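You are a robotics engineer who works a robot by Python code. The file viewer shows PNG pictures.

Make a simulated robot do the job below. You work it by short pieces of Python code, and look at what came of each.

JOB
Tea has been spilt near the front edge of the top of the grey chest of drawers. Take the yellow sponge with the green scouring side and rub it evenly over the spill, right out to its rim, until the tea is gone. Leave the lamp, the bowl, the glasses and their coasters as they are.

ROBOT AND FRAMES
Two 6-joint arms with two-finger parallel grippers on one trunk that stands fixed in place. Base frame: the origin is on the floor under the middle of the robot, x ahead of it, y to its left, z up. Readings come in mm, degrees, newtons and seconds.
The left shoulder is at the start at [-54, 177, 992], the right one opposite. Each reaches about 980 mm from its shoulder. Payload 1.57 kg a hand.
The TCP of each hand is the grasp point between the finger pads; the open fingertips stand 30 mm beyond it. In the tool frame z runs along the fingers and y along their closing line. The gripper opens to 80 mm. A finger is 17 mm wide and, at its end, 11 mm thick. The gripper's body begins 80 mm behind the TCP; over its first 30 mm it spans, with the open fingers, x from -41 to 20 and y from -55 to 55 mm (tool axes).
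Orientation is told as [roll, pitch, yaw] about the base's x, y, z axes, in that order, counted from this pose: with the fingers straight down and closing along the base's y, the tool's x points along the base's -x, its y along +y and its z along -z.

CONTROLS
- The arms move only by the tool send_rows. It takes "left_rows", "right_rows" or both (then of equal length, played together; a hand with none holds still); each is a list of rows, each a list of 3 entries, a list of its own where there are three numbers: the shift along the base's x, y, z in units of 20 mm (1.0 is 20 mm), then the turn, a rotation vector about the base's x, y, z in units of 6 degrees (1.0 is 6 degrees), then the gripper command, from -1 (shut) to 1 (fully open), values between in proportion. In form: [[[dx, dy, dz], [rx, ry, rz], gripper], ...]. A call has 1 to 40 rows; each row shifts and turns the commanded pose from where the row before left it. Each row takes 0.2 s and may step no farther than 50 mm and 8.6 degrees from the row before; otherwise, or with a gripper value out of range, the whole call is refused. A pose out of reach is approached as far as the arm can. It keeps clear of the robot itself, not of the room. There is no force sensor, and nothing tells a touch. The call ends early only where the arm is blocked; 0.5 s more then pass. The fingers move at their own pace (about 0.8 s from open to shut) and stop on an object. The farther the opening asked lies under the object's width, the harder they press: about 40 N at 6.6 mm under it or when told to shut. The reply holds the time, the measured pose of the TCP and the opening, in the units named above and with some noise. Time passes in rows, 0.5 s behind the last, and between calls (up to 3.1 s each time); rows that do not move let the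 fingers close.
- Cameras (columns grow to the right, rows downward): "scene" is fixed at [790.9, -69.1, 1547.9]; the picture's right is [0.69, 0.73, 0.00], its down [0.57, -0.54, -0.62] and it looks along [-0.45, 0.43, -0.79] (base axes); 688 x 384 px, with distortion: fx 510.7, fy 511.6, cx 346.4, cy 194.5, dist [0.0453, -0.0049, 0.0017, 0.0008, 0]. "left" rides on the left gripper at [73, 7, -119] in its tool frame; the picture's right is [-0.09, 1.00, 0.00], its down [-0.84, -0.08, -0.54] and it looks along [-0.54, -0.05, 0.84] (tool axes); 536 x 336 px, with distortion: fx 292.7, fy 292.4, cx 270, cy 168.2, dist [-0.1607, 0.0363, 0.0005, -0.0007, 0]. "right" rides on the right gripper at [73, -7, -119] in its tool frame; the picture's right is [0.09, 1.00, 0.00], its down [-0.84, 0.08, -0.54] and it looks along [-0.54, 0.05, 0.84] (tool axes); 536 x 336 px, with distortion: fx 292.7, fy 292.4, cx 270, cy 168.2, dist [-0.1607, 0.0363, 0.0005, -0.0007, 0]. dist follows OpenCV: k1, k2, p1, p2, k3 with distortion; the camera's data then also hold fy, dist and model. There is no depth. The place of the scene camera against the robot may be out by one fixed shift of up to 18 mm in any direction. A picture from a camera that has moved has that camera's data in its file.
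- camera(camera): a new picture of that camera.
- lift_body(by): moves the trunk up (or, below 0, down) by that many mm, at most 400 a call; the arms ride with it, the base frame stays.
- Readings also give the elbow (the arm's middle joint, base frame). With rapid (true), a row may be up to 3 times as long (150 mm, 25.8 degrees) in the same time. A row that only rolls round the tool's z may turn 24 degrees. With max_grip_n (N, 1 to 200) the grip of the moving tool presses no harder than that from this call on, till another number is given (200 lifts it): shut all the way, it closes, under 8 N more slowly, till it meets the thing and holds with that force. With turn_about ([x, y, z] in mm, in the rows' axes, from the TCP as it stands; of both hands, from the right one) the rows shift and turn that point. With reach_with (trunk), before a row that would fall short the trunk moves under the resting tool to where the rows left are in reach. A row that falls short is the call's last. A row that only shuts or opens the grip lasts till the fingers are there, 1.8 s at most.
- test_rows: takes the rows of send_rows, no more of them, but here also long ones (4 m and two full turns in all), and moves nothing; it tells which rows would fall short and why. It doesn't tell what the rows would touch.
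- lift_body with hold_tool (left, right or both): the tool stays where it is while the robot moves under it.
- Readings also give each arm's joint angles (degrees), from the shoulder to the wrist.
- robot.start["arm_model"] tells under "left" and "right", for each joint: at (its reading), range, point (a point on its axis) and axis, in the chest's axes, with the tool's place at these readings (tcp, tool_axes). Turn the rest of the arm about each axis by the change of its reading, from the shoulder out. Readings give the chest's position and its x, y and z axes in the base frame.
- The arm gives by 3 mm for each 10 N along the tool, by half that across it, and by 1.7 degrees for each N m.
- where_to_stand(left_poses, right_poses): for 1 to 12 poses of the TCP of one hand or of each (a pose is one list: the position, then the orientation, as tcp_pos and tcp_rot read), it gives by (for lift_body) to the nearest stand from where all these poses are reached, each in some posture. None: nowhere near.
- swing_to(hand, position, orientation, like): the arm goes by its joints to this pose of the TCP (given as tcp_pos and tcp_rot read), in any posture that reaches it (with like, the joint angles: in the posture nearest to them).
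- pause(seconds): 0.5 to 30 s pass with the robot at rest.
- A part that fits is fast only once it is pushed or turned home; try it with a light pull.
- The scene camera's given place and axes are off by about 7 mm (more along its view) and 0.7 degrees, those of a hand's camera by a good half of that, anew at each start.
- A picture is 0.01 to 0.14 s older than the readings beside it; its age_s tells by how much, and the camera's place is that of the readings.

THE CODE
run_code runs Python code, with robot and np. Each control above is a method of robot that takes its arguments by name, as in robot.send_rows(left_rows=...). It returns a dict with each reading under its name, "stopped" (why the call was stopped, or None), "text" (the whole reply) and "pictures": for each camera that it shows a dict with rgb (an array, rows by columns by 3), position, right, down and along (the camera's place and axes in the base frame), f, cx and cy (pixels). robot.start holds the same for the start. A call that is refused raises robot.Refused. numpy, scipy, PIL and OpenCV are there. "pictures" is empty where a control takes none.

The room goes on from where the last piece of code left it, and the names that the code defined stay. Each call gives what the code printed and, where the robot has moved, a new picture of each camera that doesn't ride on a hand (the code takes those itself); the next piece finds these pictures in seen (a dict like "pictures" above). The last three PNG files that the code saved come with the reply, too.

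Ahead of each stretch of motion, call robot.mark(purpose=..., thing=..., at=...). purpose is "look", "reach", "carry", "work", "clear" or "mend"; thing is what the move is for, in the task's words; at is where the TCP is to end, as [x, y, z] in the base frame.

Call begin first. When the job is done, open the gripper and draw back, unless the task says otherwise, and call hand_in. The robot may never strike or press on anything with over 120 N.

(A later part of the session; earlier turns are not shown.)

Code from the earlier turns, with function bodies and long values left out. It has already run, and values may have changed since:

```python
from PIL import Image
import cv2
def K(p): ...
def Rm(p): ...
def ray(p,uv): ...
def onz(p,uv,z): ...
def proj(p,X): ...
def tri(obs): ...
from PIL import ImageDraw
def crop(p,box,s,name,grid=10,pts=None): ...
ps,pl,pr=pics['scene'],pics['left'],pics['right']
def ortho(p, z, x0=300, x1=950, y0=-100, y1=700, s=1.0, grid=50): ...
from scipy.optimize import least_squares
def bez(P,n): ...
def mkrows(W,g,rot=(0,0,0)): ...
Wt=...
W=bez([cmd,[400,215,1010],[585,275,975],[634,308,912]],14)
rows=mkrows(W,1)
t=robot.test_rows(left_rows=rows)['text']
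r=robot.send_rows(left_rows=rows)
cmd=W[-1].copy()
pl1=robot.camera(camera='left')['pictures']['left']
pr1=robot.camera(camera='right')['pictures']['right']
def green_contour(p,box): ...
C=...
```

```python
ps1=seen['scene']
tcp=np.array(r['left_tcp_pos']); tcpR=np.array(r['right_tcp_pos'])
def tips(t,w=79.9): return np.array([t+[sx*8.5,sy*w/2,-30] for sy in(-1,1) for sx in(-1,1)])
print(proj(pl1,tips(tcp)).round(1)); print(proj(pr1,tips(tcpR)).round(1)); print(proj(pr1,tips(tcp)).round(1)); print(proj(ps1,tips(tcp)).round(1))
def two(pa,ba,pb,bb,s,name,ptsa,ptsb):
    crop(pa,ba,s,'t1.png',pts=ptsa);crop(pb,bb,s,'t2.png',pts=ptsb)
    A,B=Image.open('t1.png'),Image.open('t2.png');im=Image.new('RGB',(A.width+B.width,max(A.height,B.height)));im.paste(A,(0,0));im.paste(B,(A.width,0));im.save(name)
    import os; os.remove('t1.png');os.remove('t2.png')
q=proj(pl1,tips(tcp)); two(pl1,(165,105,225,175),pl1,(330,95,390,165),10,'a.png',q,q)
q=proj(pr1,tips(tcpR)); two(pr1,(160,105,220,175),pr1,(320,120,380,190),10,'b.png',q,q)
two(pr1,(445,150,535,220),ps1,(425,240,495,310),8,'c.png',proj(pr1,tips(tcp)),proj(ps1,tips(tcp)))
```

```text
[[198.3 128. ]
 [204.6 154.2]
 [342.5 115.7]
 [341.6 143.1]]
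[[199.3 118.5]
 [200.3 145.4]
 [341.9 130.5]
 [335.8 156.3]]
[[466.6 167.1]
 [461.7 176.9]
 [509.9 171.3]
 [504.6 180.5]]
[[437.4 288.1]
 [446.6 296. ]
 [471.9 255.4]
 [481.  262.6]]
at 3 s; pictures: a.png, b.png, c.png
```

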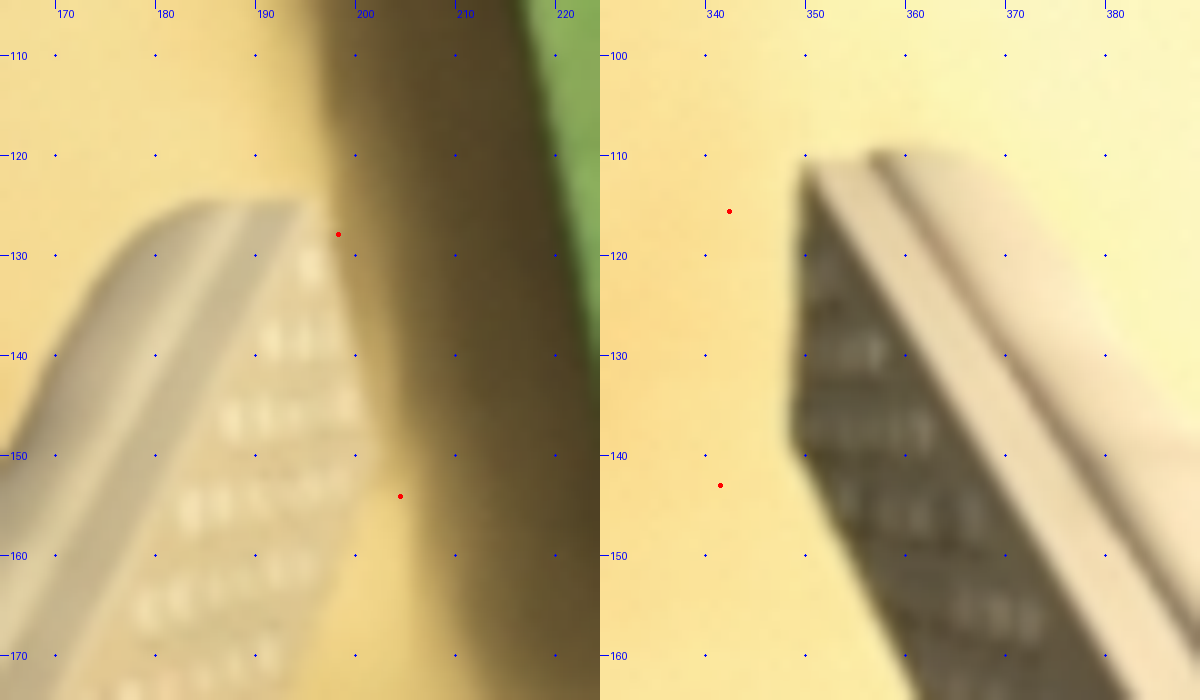

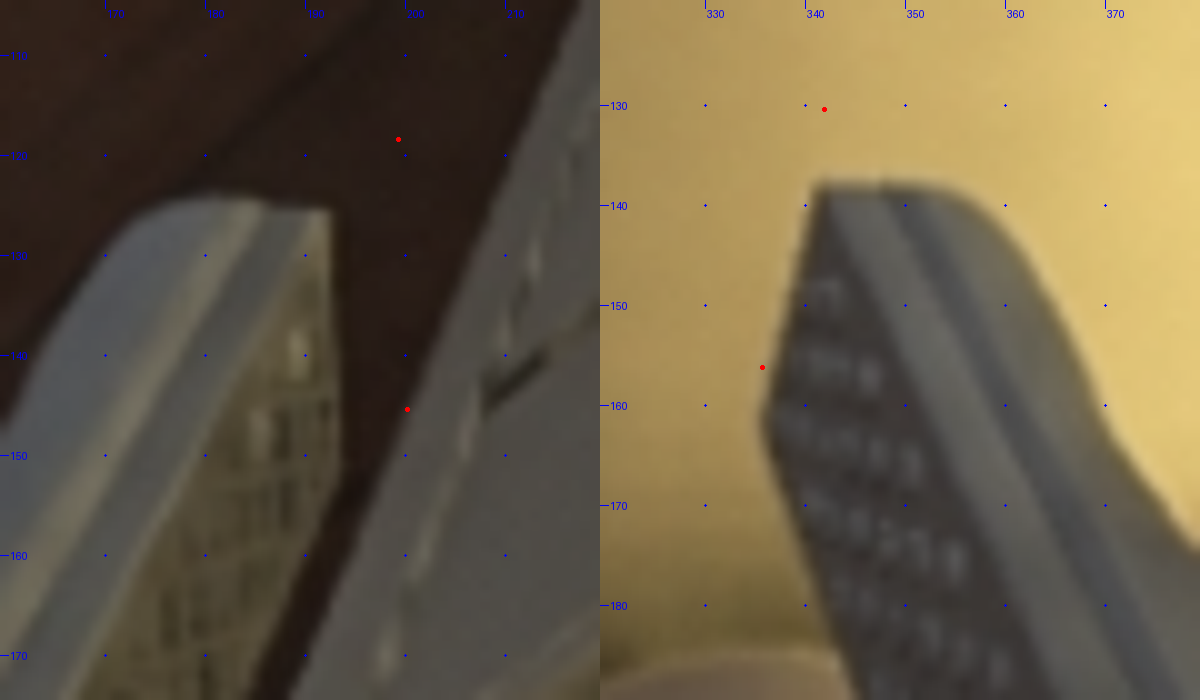

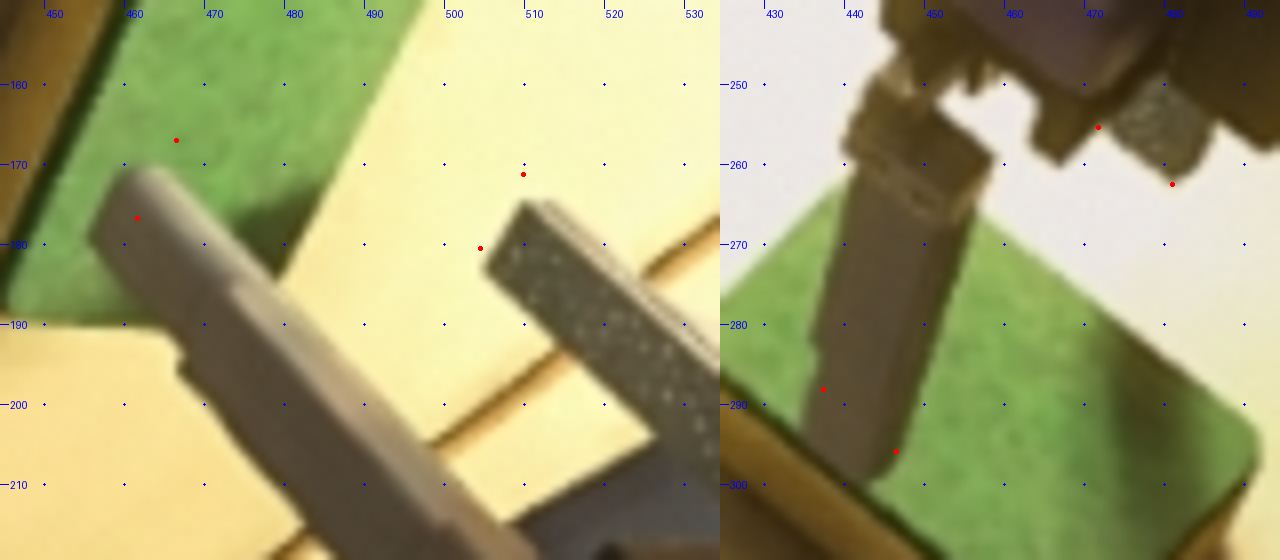

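```python
from scipy.spatial.transform import Rotation as Rot
def adj(p,e):
    q=dict(p); Rr=Rot.from_rotvec(np.radians(e[3:])).as_matrix()
    q['position']=np.array(p['position'])+e[:3]
    for k in('right','down','along'): q[k]=Rr@p[k]
    return q
def sdf(P,cx,cy,a,Lh,Wh,rr):
    c,s=np.cos(np.radians(a)),np.sin(np.radians(a)); d=P[:,:2]-[cx,cy]
    u=np.abs(d@[c,s])-Lh+rr; v=np.abs(d@[-s,c])-Wh+rr
    return np.hypot(np.maximum(u,0),np.maximum(v,0))+np.minimum(np.maximum(u,v),0)-rr
def gc(p,box,th,gmin):
    a=p['rgb'].astype(float); s=6
    sub=cv2.resize(a[box[1]:box[3],box[0]:box[2]],None,fx=s,fy=s,interpolation=cv2.INTER_CUBIC)
    m=((sub[...,1]-sub[...,0])>th)&(sub[...,1]>gmin)
    cs,_=cv2.findContours(m.astype('u1'),cv2.RETR_EXTERNAL,cv2.CHAIN_APPROX_NONE)
    c=max(cs,key=cv2.contourArea)[:,0,:].astype(float); c=c[::len(c)//40]
    return (c+.5)/s-.5+box[:2]
cl1=gc(pl1,(190,15,340,190),4,60); cl1=cl1[~((cl1[:,0]>262)&(cl1[:,1]>115))]
cl0=gc(pl,(265,235,325,290),8,140); cr0=gc(pr,(430,125,510,200),8,110); cs0=gc(ps,(410,250,500,330),8,110)
spl={'s':[(346,280),(348,274),(355,267.5),(365,261),(373,256.5),(380.5,251),(386,255),(391,263),(398,272),(401.5,282),(398,292),(396,303),(388,310),(378,309),(366,303),(358,294),(350,289.5)],
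 'l':[(222.3,200),(224,195),(230,192),(245,190.7),(265,191),(274,190),(279,195),(276.3,204),(275.5,213),(269,222.5),(258,226.5),(250,232),(243,233),(236,230.3),(230,222.5),(226.7,215),(226,209)],
 'r':[(445,58),(455,60),(470,65),(483,67),(487,72),(484,79),(478,88),(470,101),(460,111),(447,115),(433,121),(425,119),(422,110),(422.3,97),(428,82),(429.5,70),(435,62)],
 'l1':[(103,0),(115,20),(126,32),(141,35.5),(155,30),(170,14),(190,0)]}
from scipy.interpolate import splprep,splev
def dense(c):
    c=np.array(c,float); t,_=splprep(np.r_[c,c[:1]].T,s=0,per=1); return np.array(splev(np.linspace(0,1,600),t)).T
dS=dense(spl['s'])
def pd(P,Q):
    D=np.linalg.norm(P[:,None,:2]-Q[None,:-1,:2],axis=2); i=D.argmin(1); T=Q[i+1,:2]-Q[i,:2]; T/=np.linalg.norm(T,axis=1,keepdims=True)
    d=P[:,:2]-Q[i,:2]; return d[:,0]*T[:,1]-d[:,1]*T[:,0]
def res(x):
    es,el,er=x[:6],x[6:12],x[12:18]; sp=x[18:24]; zt,z0=x[24:26]; a,g,d=x[26:29]
    S0,L0,L1,R0,R1=adj(ps,es),adj(pl,el),adj(pl1,el),adj(pr,er),adj(pr1,er)
    T=lambda t:np.array([t+[sx*a,sy*g,-d] for sy in(-1,1) for sx in(-1,1)])
    o=[es[:3]/8,es[3:]/.5,el[:3]/2.5,el[3:]/.3,er[:3]/2.5,er[3:]/.3,[(a-8.5)/.5,(g-40)/2,(d-30)/1]]
    o+=[(proj(L1,T(tcp))-[(195,124.5),(202,150.5),(349.7,110.7),(348.5,139)]).ravel()/1]
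    o+=[(proj(R1,T(tcpR))-[(192.3,125.5),(193.6,152),(341,138),(335.5,162)]).ravel()/1]
    o+=[(proj(R1,T(tcp))[2:]-[(510,174.7),(504.7,183.3)]).ravel()/.8,(proj(S0,T(tcp))[3]-(481,262.5)).ravel()/1]
    for P,c,w in((L1,cl1,1),(L0,cl0,2.5),(R0,cr0,2.5),(S0,cs0,2)): o.append(sdf(onz(P,c,zt),*sp)/w)
    Q=onz(S0,dS,z0)
    for P,k,w in((L0,'l',2),(R0,'r',2),(L1,'l1',1.5)): o.append(pd(onz(P,spl[k],z0),Q)/w)
    return np.concatenate(o)
x0=np.r_[np.zeros(18),635,307,.8,49,33,7,848,818,8.5,40,30]
fit=least_squares(res,x0,loss='soft_l1'); x=fit.x
sd=np.sqrt(np.diag(np.linalg.inv(fit.jac.T@fit.jac)))
np.set_printoptions(suppress=True,linewidth=150)
print(x.round(2));print(sd.round(2));print(fit.cost,np.round(fit.fun[:45],1))
es,el,er=x[:6],x[6:12],x[12:18]; Z0=x[25]
spill=onz(adj(ps,es),dS,Z0); print(spill.min(0),spill.max(0),spill.mean(0))
```

```text
[  3.48 -12.71  12.43   0.28   0.43  -0.53   3.13  -0.04  -2.32  -0.35  -0.19  -0.34  -2.85   2.    -1.34  -0.02   0.22  -0.11 634.69 305.74   0.39
  48.06  32.32   9.55 851.79 821.17   8.31  41.76  29.62]
[6.56 6.77 5.81 0.51 0.44 0.39 0.67 0.75 1.68 0.31 0.12 0.16 1.12 0.56 1.8  0.15 0.24 0.16 0.68 0.42 0.5  0.36 0.26 1.36 1.45 1.68 0.22 0.48 1.04]
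25.690802009366053 [ 0.4 -1.6  1.6  0.6  0.9 -1.1  1.3 -0.  -0.9 -1.2 -0.6 -1.1 -1.1  0.8 -0.5 -0.1  0.7 -0.4 -0.4  0.9 -0.4  0.3  0.1 -0.1  0.3 -0.2  0.2 -0.1 -0.4
 -0.   0.1  0.  -0.3  0.3 -0.4 -0.1  0.6 -0.  -0.6  0.1 -0.1  0.6  0.4  0.1 -0.1]
[488.31019639 196.99281705 821.16833255] [580.97086828 286.7989239  821.16833255] [530.42830333 237.75876779 821.16833255]
at 3 s; pictures: none, as the robot has not moved
```

```python
G=np.array([634.5,306.0,862.5])
robot.mark(purpose='reach',thing='yellow sponge with the green scouring side',at=G.tolist())
W=np.array([cmd,[634.3,306.8,900],[634.5,306,882],[634.5,306,868],G])
rows=mkrows(W,1)+[[[0,0,0],[0,0,0],-1]]
r=robot.send_rows(left_rows=rows,max_grip_n=25); cmd=G.copy(); print(r['text'])
def look():
    a=robot.camera(camera='left')['pictures']['left']; b=robot.camera(camera='right')['pictures']['right']; c=robot.camera(camera='scene')['pictures']['scene']
    crop(a,(0,0,536,336),2,'a.png',grid=0); crop(b,(340,10,536,230),4,'b.png',grid=0); crop(c,(300,190,520,370),5,'c.png',grid=0)
    return a,b,c
pl2,pr2,ps2=look()
```

```text
time: 7.2
left_tcp_pos: [635.5, 306.0, 862.6]
left_tcp_rot: [0.0, -0.1, -0.1]
left_gripper_width: 24.9
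left_joint angles: [10.9, 50.7, 0.0, 95.4, 1.5, 81.9, -11.0]
left_elbow: [238.5, 226.8, 1171.9]
right_tcp_pos: [518.8, -23.5, 1089.6]
right_tcp_rot: [0.0, 0.0, 0.0]
right_gripper_width: 80.1
right_joint angles: [-16.4, 23.6, 0.0, 75.4, -2.3, 82.2, 16.5]
right_elbow: [122.5, -137.1, 1284.3]
left joints allow a turn about the tool's z of: [160.0, -180.0]
trunk travel left (down, up): [-275.0, 53.0]
chest position: [-83.8, -0.5, 996.7]
chest axes: [[0.9899, 0.0, -0.1416], [0.0, 1.0, 0.0001], [0.1416, -0.0001, 0.9899]]
at 7 s; pictures: scene, a.png, b.png, c.png
```

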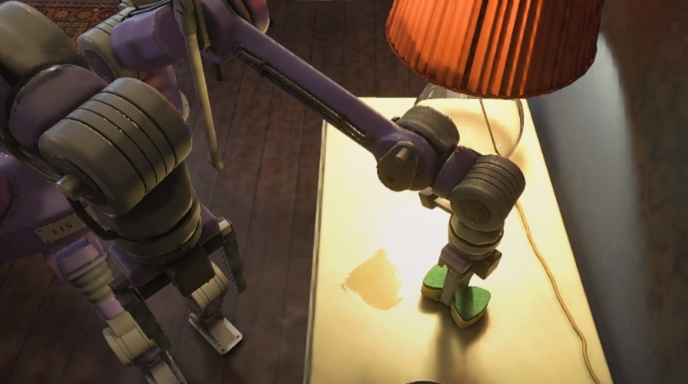

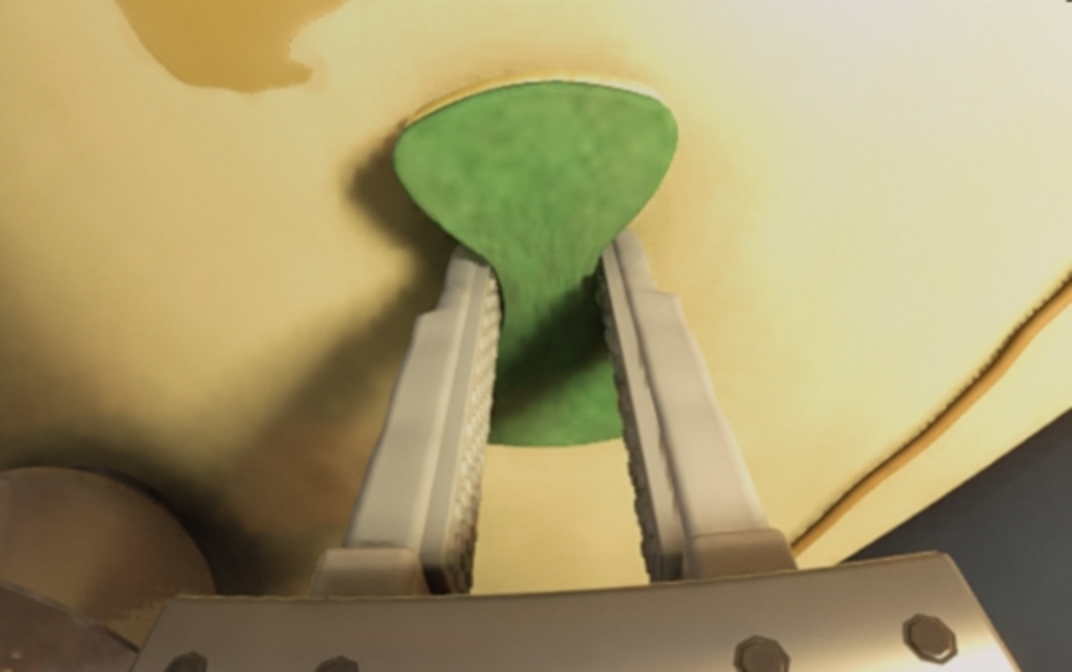

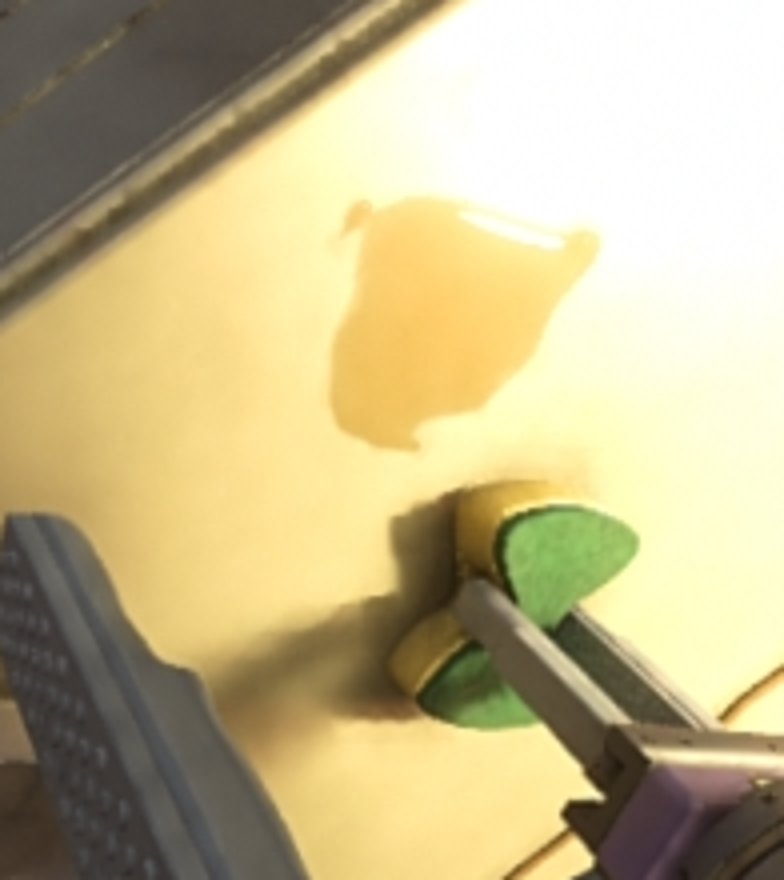

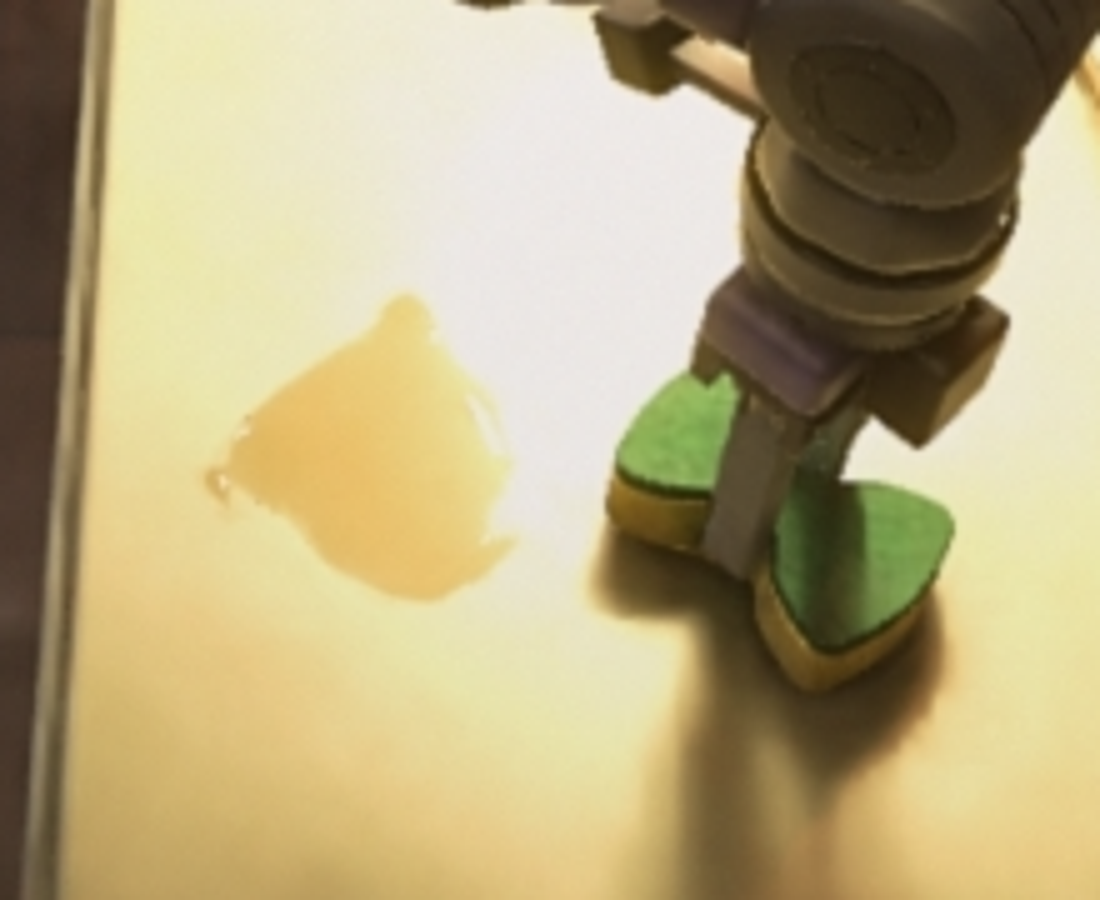

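```python
def maps(l,r_,s,name='a.png',box=(420,700,130,390),sc=2.2):
    ims=[ortho(adj(p,e),Z0,*box,sc,50) for p,e in((s,es),(r_,er),(l,el))]
    im=Image.new('RGB',(sum(i.width for i in ims),ims[0].height)); o=0
    for i in ims: im.paste(i,(o,0)); o+=i.width
    im.save(name)
maps(pl,pr,ps,'a.png'); maps(pl2,pr2,ps2,'b.png')
l3=robot.camera(camera='left');r3=robot.camera(camera='right');s3=robot.camera(camera='scene'); print(s3['text'])
maps(l3['pictures']['left'],r3['pictures']['right'],s3['pictures']['scene'],'c.png')
```

```text
taken
at 7 s; pictures: a.png, b.png, c.png
```

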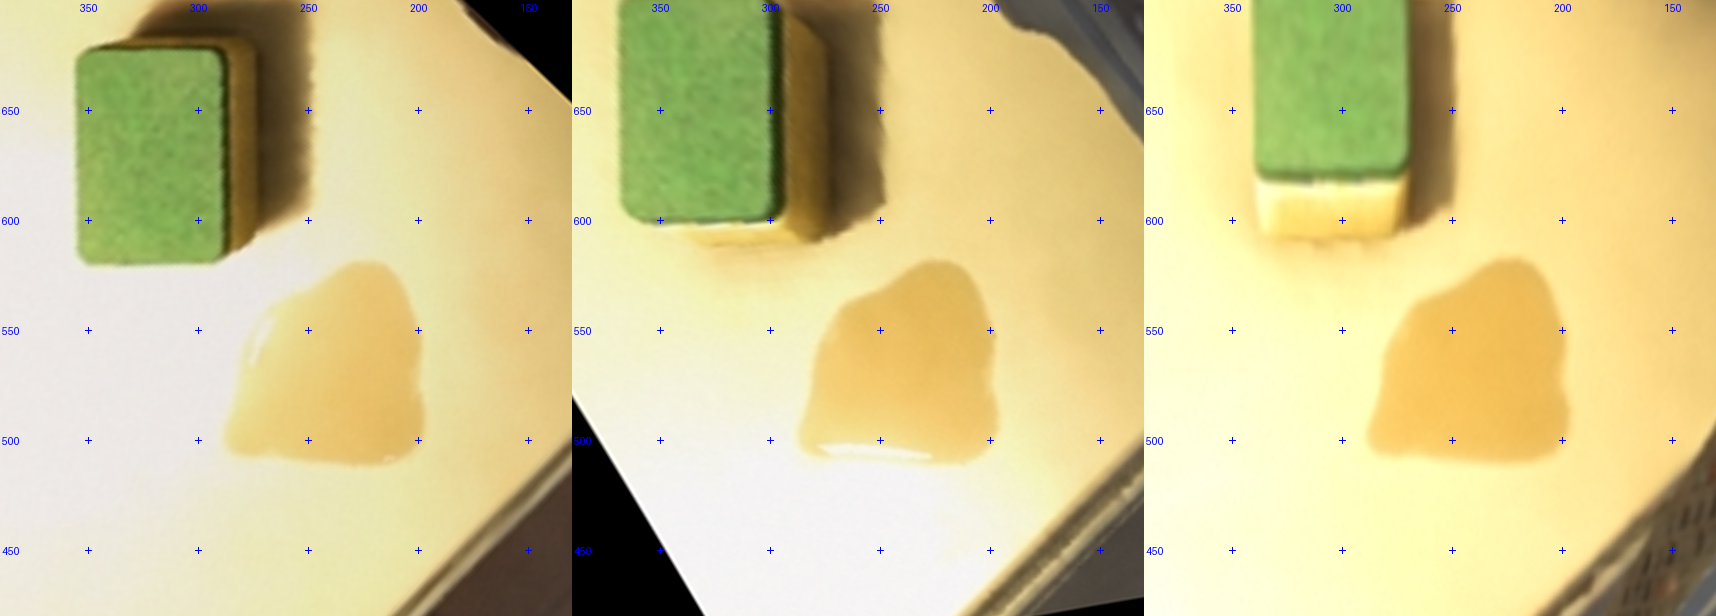

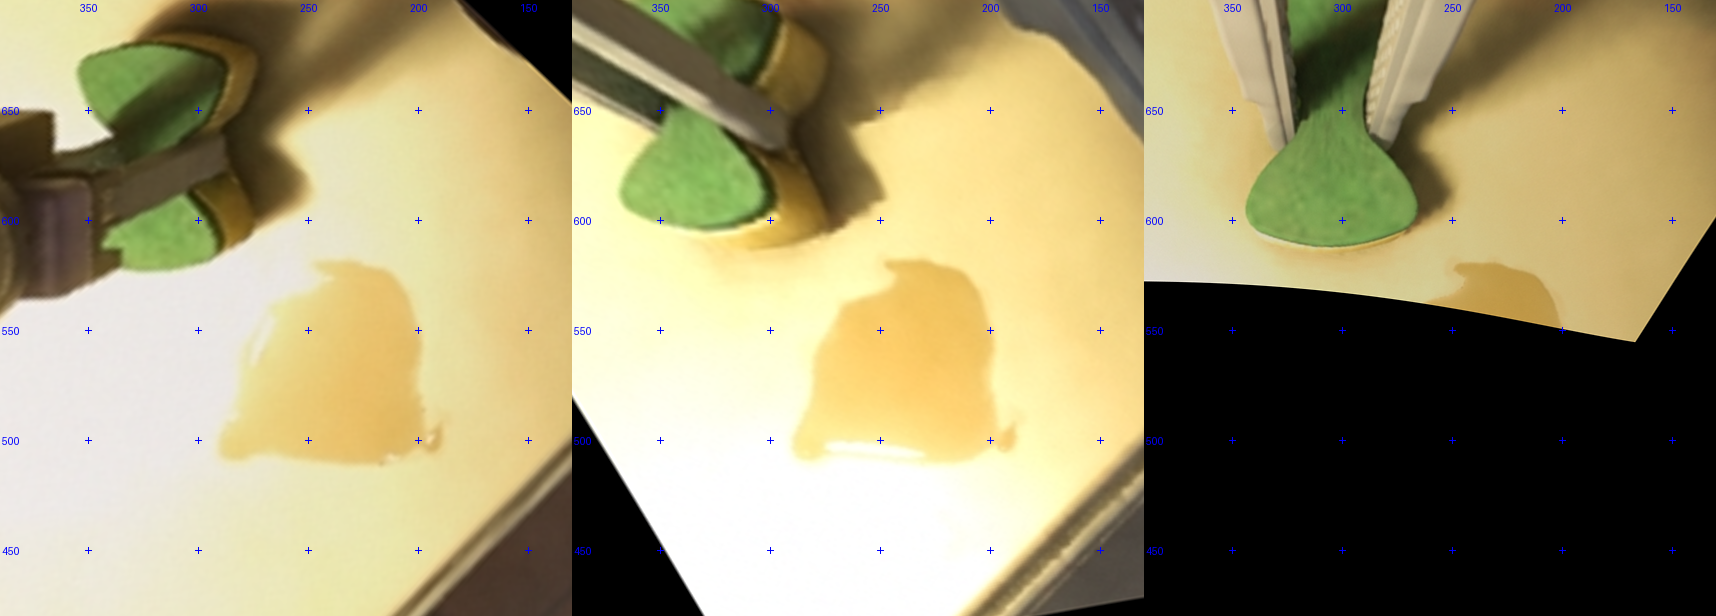

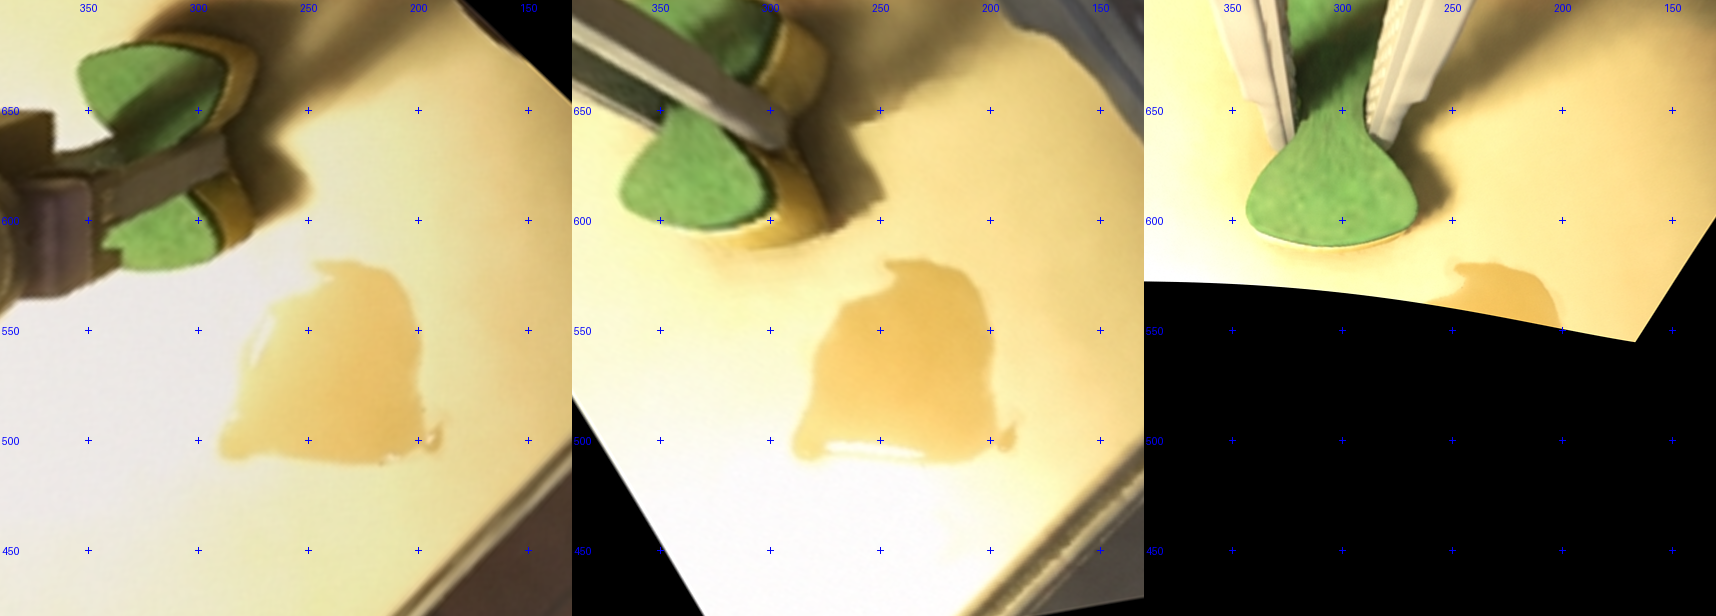

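```python
GR=0.08
P0=np.array([512,208,858.5])
W=bez([cmd,cmd+[-8,-6,34],P0+[12,10,42],P0],9)
print(W.round(1))
robot.mark(purpose='carry',thing='sponge onto the spilt tea',at=P0.tolist())
r=robot.send_rows(left_rows=mkrows(W,GR)); cmd=P0.copy(); print(r['text'])
pl3,pr3,ps3=look()
```

```text
[[634.5 306.  862.5]
 [630.6 303.  870.4]
 [619.5 294.2 879.4]
 [602.7 280.9 885.7]
 [582.9 265.  888.7]
 [562.1 248.4 888.3]
 [542.4 232.6 884.4]
 [526.1 219.4 876.7]
 [515.7 211.  866.5]
 [512.  208.  858.5]]
time: 9.4
left_tcp_pos: [512.3, 209.2, 860.2]
left_tcp_rot: [0.2, -0.2, -0.1]
left_gripper_width: 44.9
left_joint angles: [3.2, 28.1, 0.0, 115.4, 0.3, 81.6, -3.2]
left_elbow: [147.2, 187.3, 1269.7]
right_tcp_pos: [518.9, -23.4, 1089.5]
right_tcp_rot: [0.0, 0.0, 0.0]
right_gripper_width: 80.1
right_joint angles: [-16.4, 23.6, 0.0, 75.4, -2.3, 82.2, 16.5]
right_elbow: [122.5, -137.1, 1284.3]
left joints allow a turn about the tool's z of: [170.0, -170.0]
trunk travel left (down, up): [-275.0, 53.0]
chest position: [-83.6, -0.4, 996.7]
chest axes: [[0.9899, 0.0, -0.1418], [0.0, 1.0, 0.0], [0.1418, 0.0, 0.9899]]
at 9 s; pictures: scene, a.png, b.png, c.png
```

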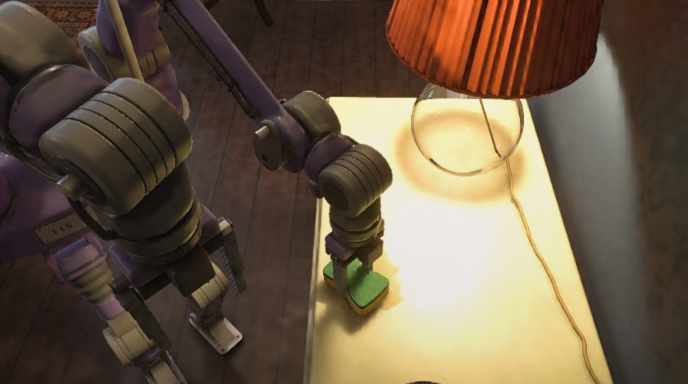

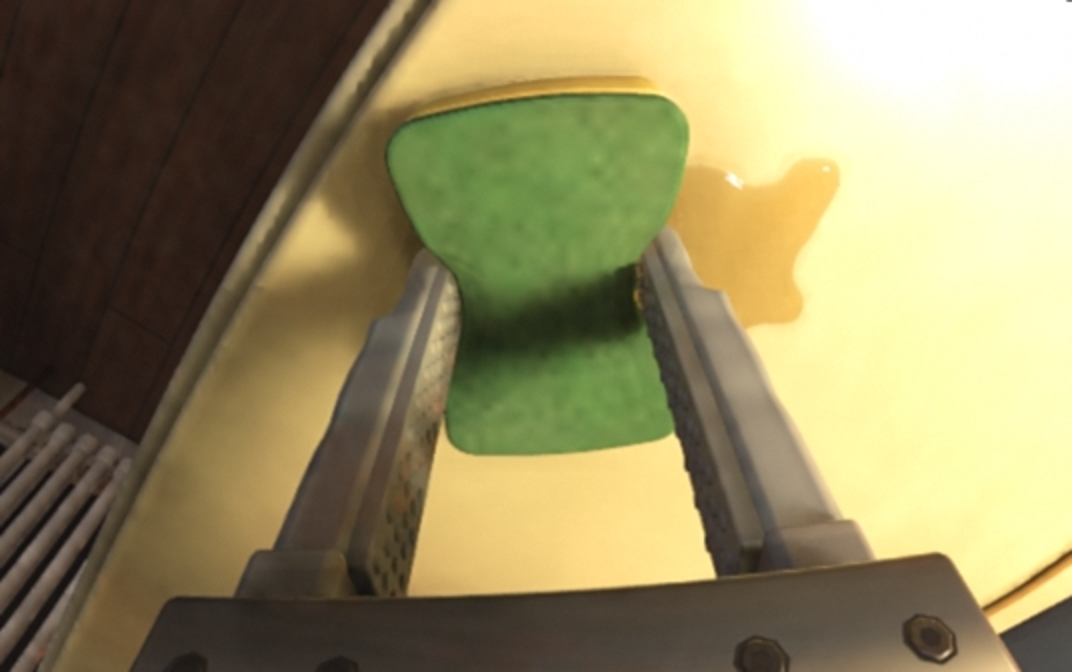

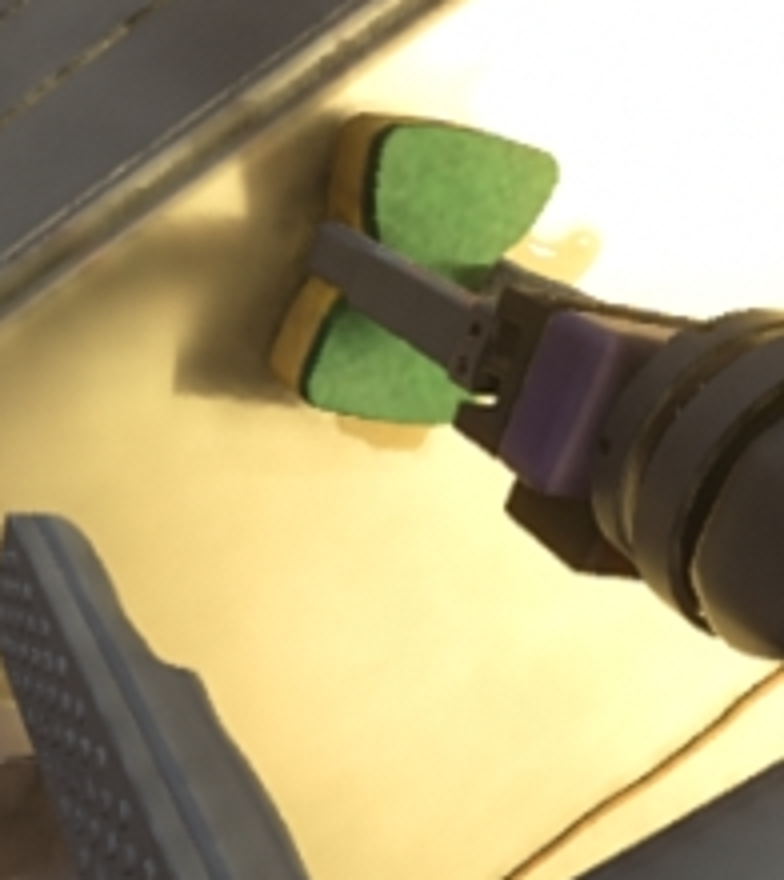

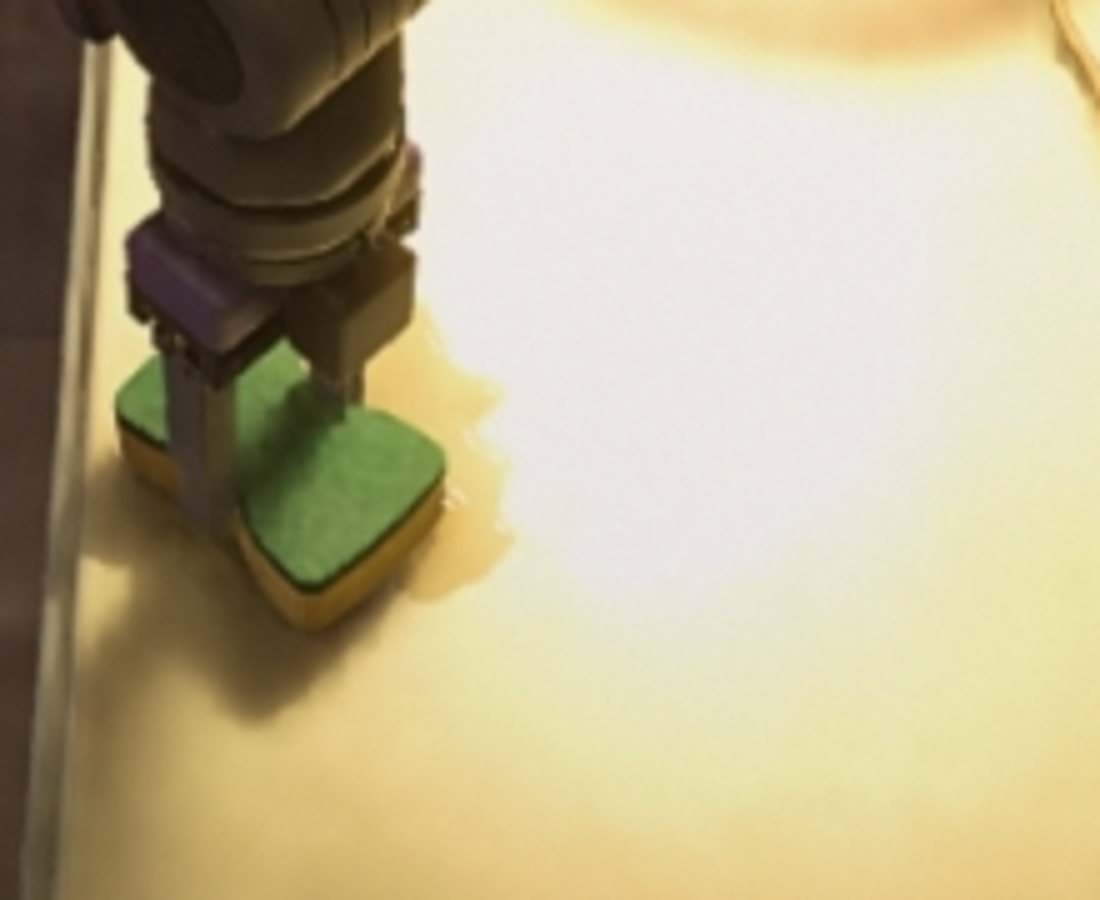

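```python
ZW=858.0
def strokes(keys,n=5):
    W=[np.array(keys[0],float)]
    for a,b in zip(keys[:-1],keys[1:]):
        a=np.array(a,float);b=np.array(b,float)
        for i in range(1,n+1):
            u=i/n; e=(1-np.cos(np.pi*u))/2
            W.append(np.array([a[0]+(b[0]-a[0])*u,a[1]+(b[1]-a[1])*e,a[2]+(b[2]-a[2])*u]))
    return np.array(W)
keys=[cmd,[503,286,ZW],[512,198,ZW],[524,286,ZW],[536,198,ZW],[548,286,ZW],[560,198,ZW],[572,286,ZW]]
W=strokes(keys)
robot.mark(purpose='work',thing='rub the sponge over the spilt tea',at=W[-1].tolist())
r=robot.send_rows(left_rows=mkrows(W,GR)); cmd=W[-1].copy(); print(r['text'])
pl4,pr4,ps4=look()
```

```text
time: 16.7
left_tcp_pos: [572.5, 283.5, 857.9]
left_tcp_rot: [-0.2, 0.0, 0.0]
left_gripper_width: 44.9
left_joint angles: [10.1, 38.6, 0.0, 107.2, 1.7, 82.0, -10.2]
left_elbow: [192.2, 212.6, 1231.4]
right_tcp_pos: [518.7, -23.6, 1089.7]
right_tcp_rot: [0.0, 0.0, 0.0]
right_gripper_width: 80.1
right_joint angles: [-16.4, 23.6, 0.0, 75.4, -2.3, 82.2, 16.5]
right_elbow: [122.5, -137.1, 1284.3]
left joints allow a turn about the tool's z of: [160.0, -180.0]
trunk travel left (down, up): [-275.0, 53.0]
chest position: [-83.9, -0.7, 996.6]
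chest axes: [[0.9899, 0.0001, -0.1416], [0.0, 1.0, 0.0003], [0.1416, -0.0003, 0.9899]]
at 17 s; pictures: scene, a.png, b.png, c.png
```

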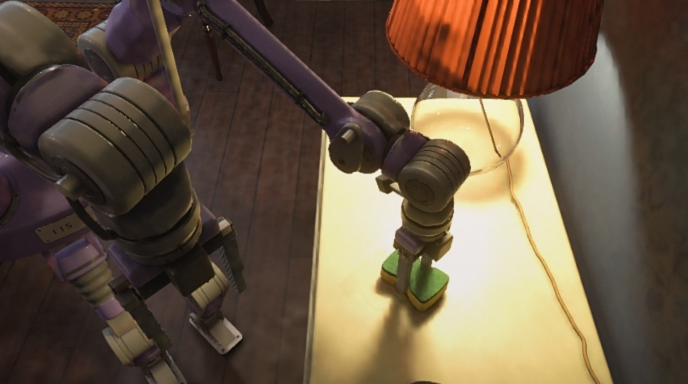

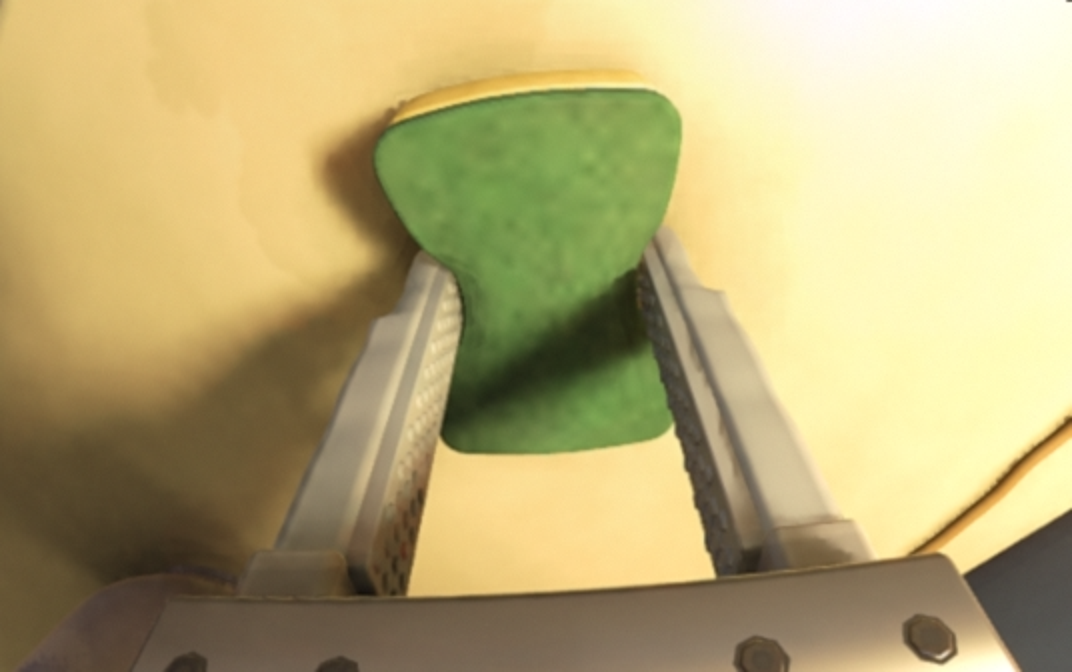

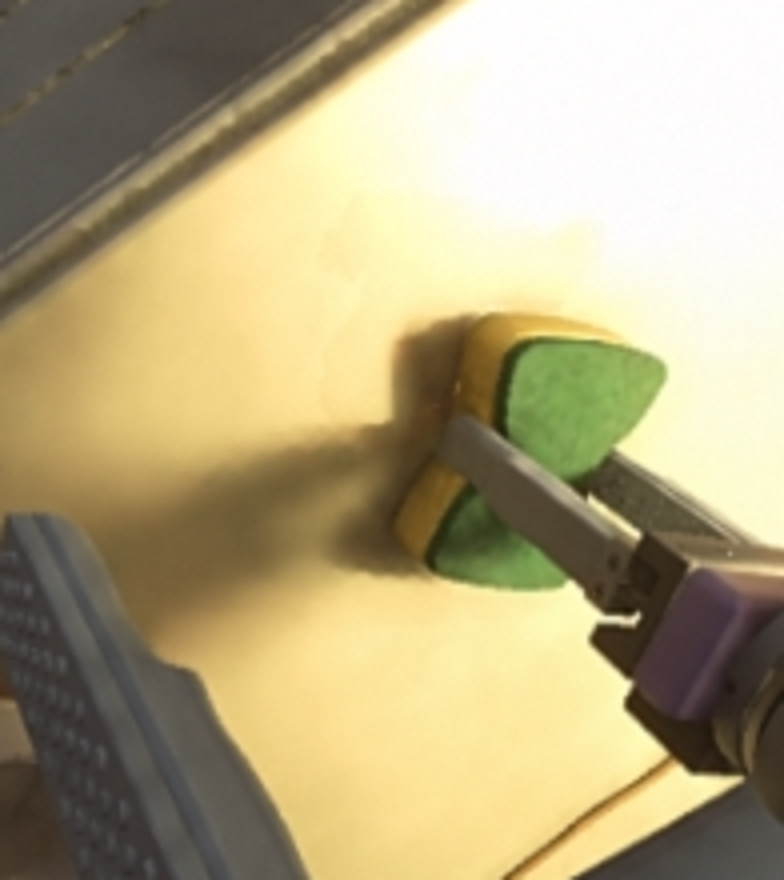

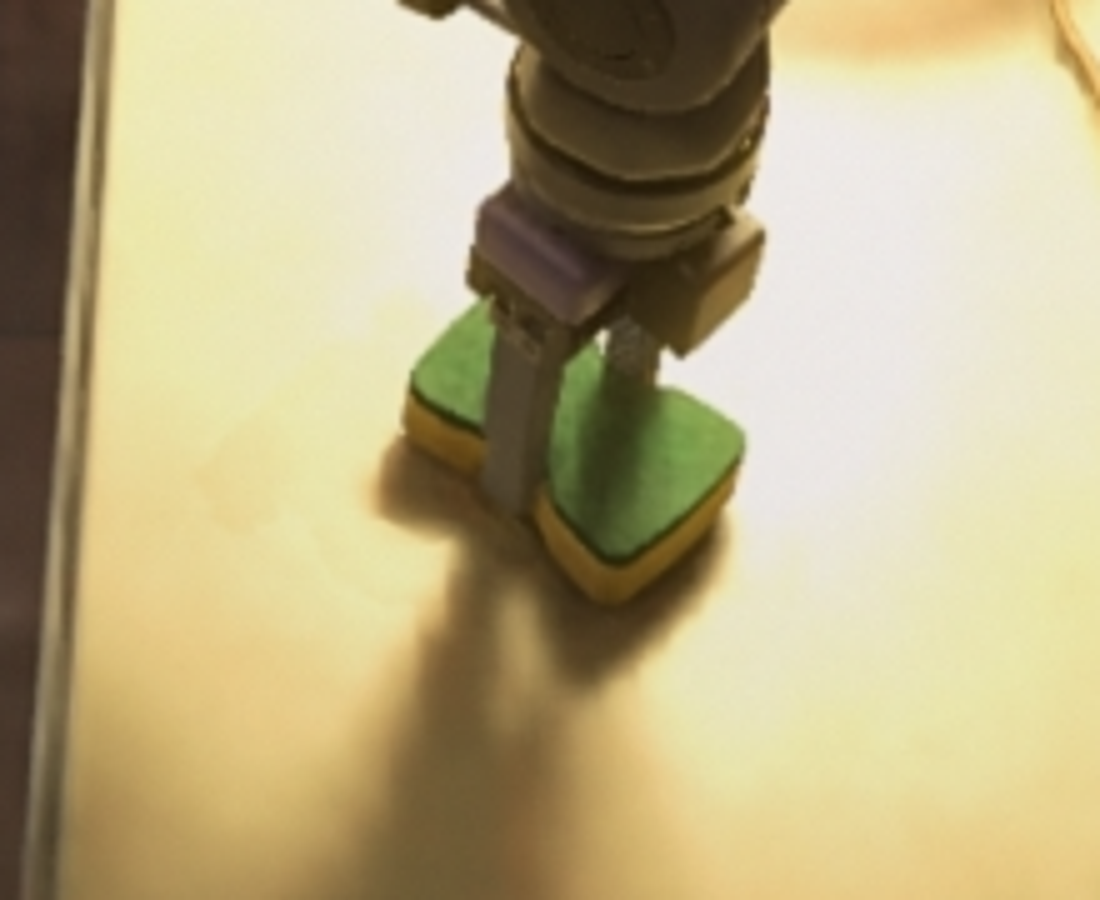

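```python
def avgpic(c,n=6):
    P=[robot.camera(camera=c)['pictures'][c] for _ in range(n)]
    q=dict(P[-1]); q['rgb']=np.mean([p['rgb'].astype('f4') for p in P],0).astype('f4'); return q
def enh(l,r_,s,name,box=(420,680,120,380),sc=2.2,gain=9):
    ims=[]
    for p,e in((s,es),(r_,er),(l,el)):
        q=adj(p,e); q['rgb']=np.asarray(p['rgb'],'f4')
        a=ortho(q,Z0,*box,sc,0); b=a[...,2]
        bg=cv2.medianBlur(np.clip(b,0,255).astype('u1'),81).astype('f4'); bg=cv2.GaussianBlur(bg,(0,0),6)
        d=np.clip(128+gain*(cv2.GaussianBlur(b,(0,0),1.5)-bg),0,255).astype('u1')
        im=Image.fromarray(d).convert('RGB'); D=ImageDraw.Draw(im)
        for x_ in range(450,box[1],50):
            D.text((2,(box[1]-x_)*sc-5),str(x_),fill=(0,0,255))
            for y_ in range(150,box[3],50):
                U,V=(box[3]-y_)*sc,(box[1]-x_)*sc; D.line([U-3,V,U+3,V],fill=(0,0,255));D.line([U,V-3,U,V+3],fill=(0,0,255))
        for y_ in range(150,box[3],50): D.text(((box[3]-y_)*sc-8,2),str(y_),fill=(0,0,255))
        for P in spill[::15]: U,V=(box[3]-P[1])*sc,(box[1]-P[0])*sc; D.point([U,V],fill=(255,0,0)); D.point([U+1,V],fill=(255,0,0))
        ims.append(im)
    im=Image.new('RGB',(sum(i.width for i in ims),ims[0].height)); o=0
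    for i in ims: im.paste(i,(o,0)); o+=i.width
    im.save(name)
A4=[avgpic(c) for c in('left','right','scene')]
enh(*A4,'a.png'); maps(pl4,pr4,ps4,'b.png',box=(420,680,120,380))
```

```text
at 17 s; pictures: a.png, b.png
```

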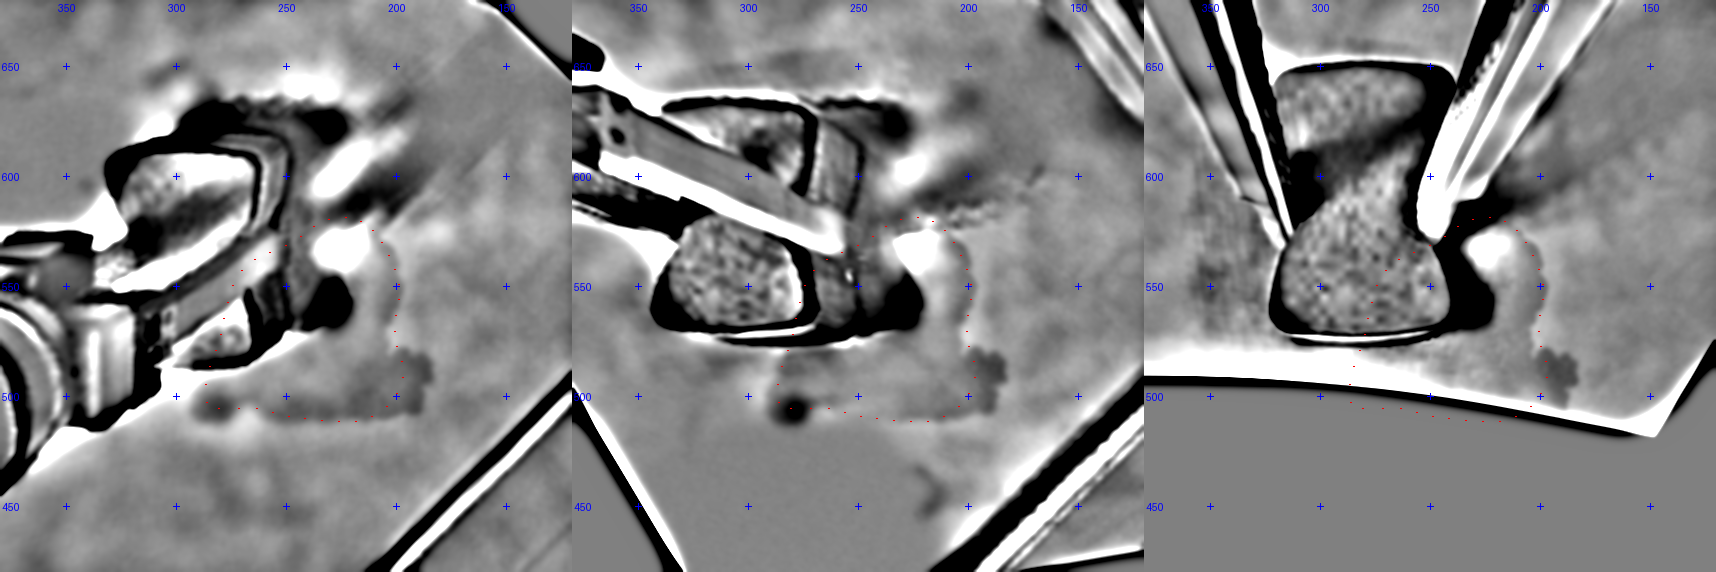

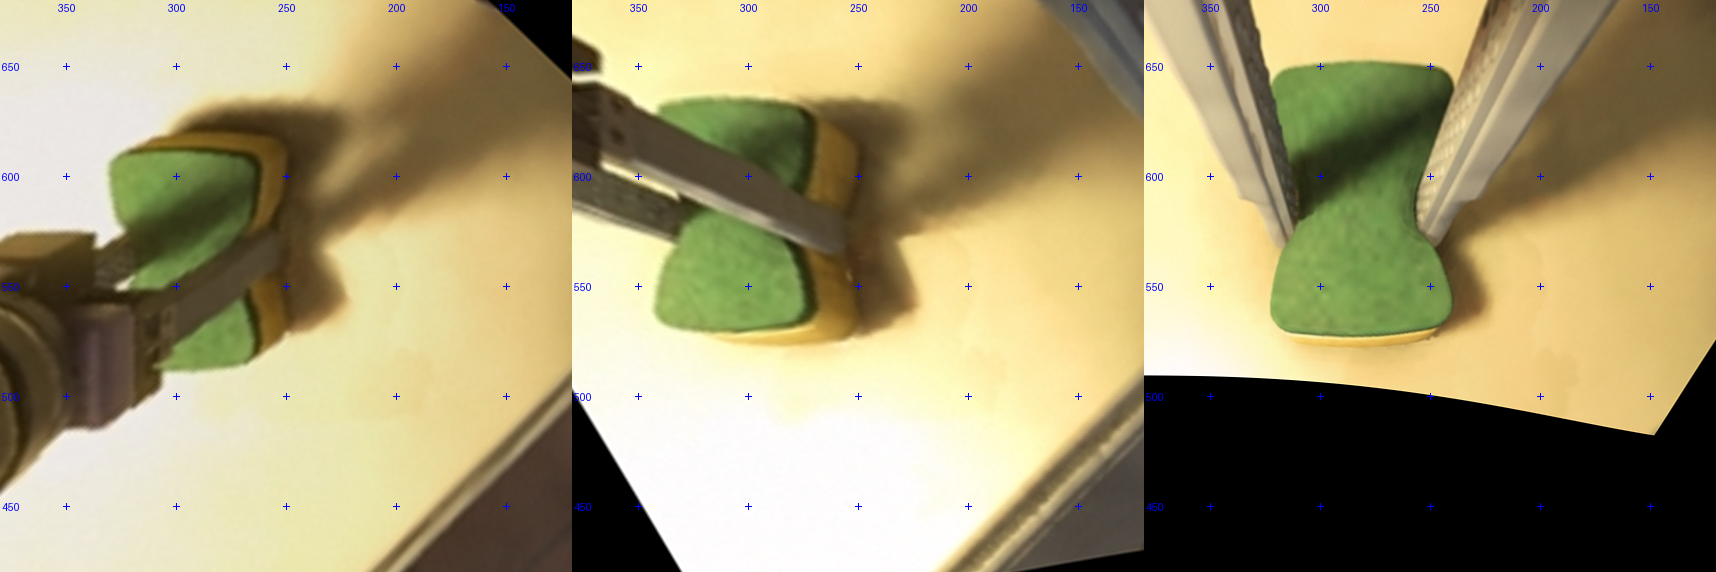

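```python
def laps(start,c,ax,ay,nl,n,z,p=3.2):
    th=np.pi/4-np.linspace(0,2*np.pi*nl,4000)
    rr=(np.abs(np.cos(th))**p+np.abs(np.sin(th))**p)**(-1/p)
    Cc=np.stack([c[0]+ax*rr*np.cos(th),c[1]+ay*rr*np.sin(th),np.full_like(th,z)],1)
    s=np.r_[0,np.cumsum(np.linalg.norm(np.diff(Cc,axis=0),axis=1))]
    v=np.ones(n); v[0]=v[-1]=.5; u=np.r_[0,np.cumsum(v)]/v.sum()
    W=np.stack([np.interp(u*s[-1],s,Cc[:,k]) for k in range(3)],1); W[0]=start
    return W
W=laps(cmd,(534,239),42,50,3,40,857.3)
print(W[:15].round(), W[-1])
robot.mark(purpose='work',thing='rub the sponge over the spilt tea, out to its rim',at=W[-1].tolist())
r=robot.send_rows(left_rows=mkrows(W,GR)); cmd=W[-1].copy(); print(r['text'])
A5=[avgpic(c) for c in('left','right','scene')]
enh(*A5,'a.png')
u8=lambda p:{**p,'rgb':np.clip(p['rgb'],0,255).astype('u1')}
maps(*[u8(p) for p in A5],'b.png',box=(420,680,120,380)); crop(u8(A5[0]),(0,0,536,336),2,'c.png',grid=0)
```

```text
[[572. 286. 858.]
 [573. 269. 857.]
 [576. 245. 857.]
 [575. 221. 857.]
 [567. 198. 857.]
 [546. 189. 857.]
 [522. 189. 857.]
 [500. 199. 857.]
 [492. 221. 857.]
 [492. 245. 857.]
 [495. 269. 857.]
 [510. 286. 857.]
 [534. 289. 857.]
 [558. 286. 857.]
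 [573. 269. 857.]] [567.82029697 279.2622583  857.3       ]
time: 25.2
left_tcp_pos: [566.0, 278.8, 859.0]
left_tcp_rot: [0.2, 0.2, 0.0]
left_gripper_width: 44.9
left_joint angles: [9.6, 37.7, 0.0, 108.0, 1.2, 82.1, -9.6]
left_elbow: [191.6, 211.6, 1233.1]
right_tcp_pos: [518.5, -23.4, 1089.8]
right_tcp_rot: [0.0, 0.0, 0.0]
right_gripper_width: 80.1
right_joint angles: [-16.4, 23.6, 0.0, 75.4, -2.3, 82.2, 16.5]
right_elbow: [122.5, -137.1, 1284.3]
left joints allow a turn about the tool's z of: [160.0, -180.0]
trunk travel left (down, up): [-275.0, 53.0]
chest position: [-84.0, -0.4, 996.6]
chest axes: [[0.99, 0.0, -0.1414], [0.0, 1.0, 0.0], [0.1414, 0.0, 0.99]]
at 25 s; pictures: scene, a.png, b.png, c.png
```

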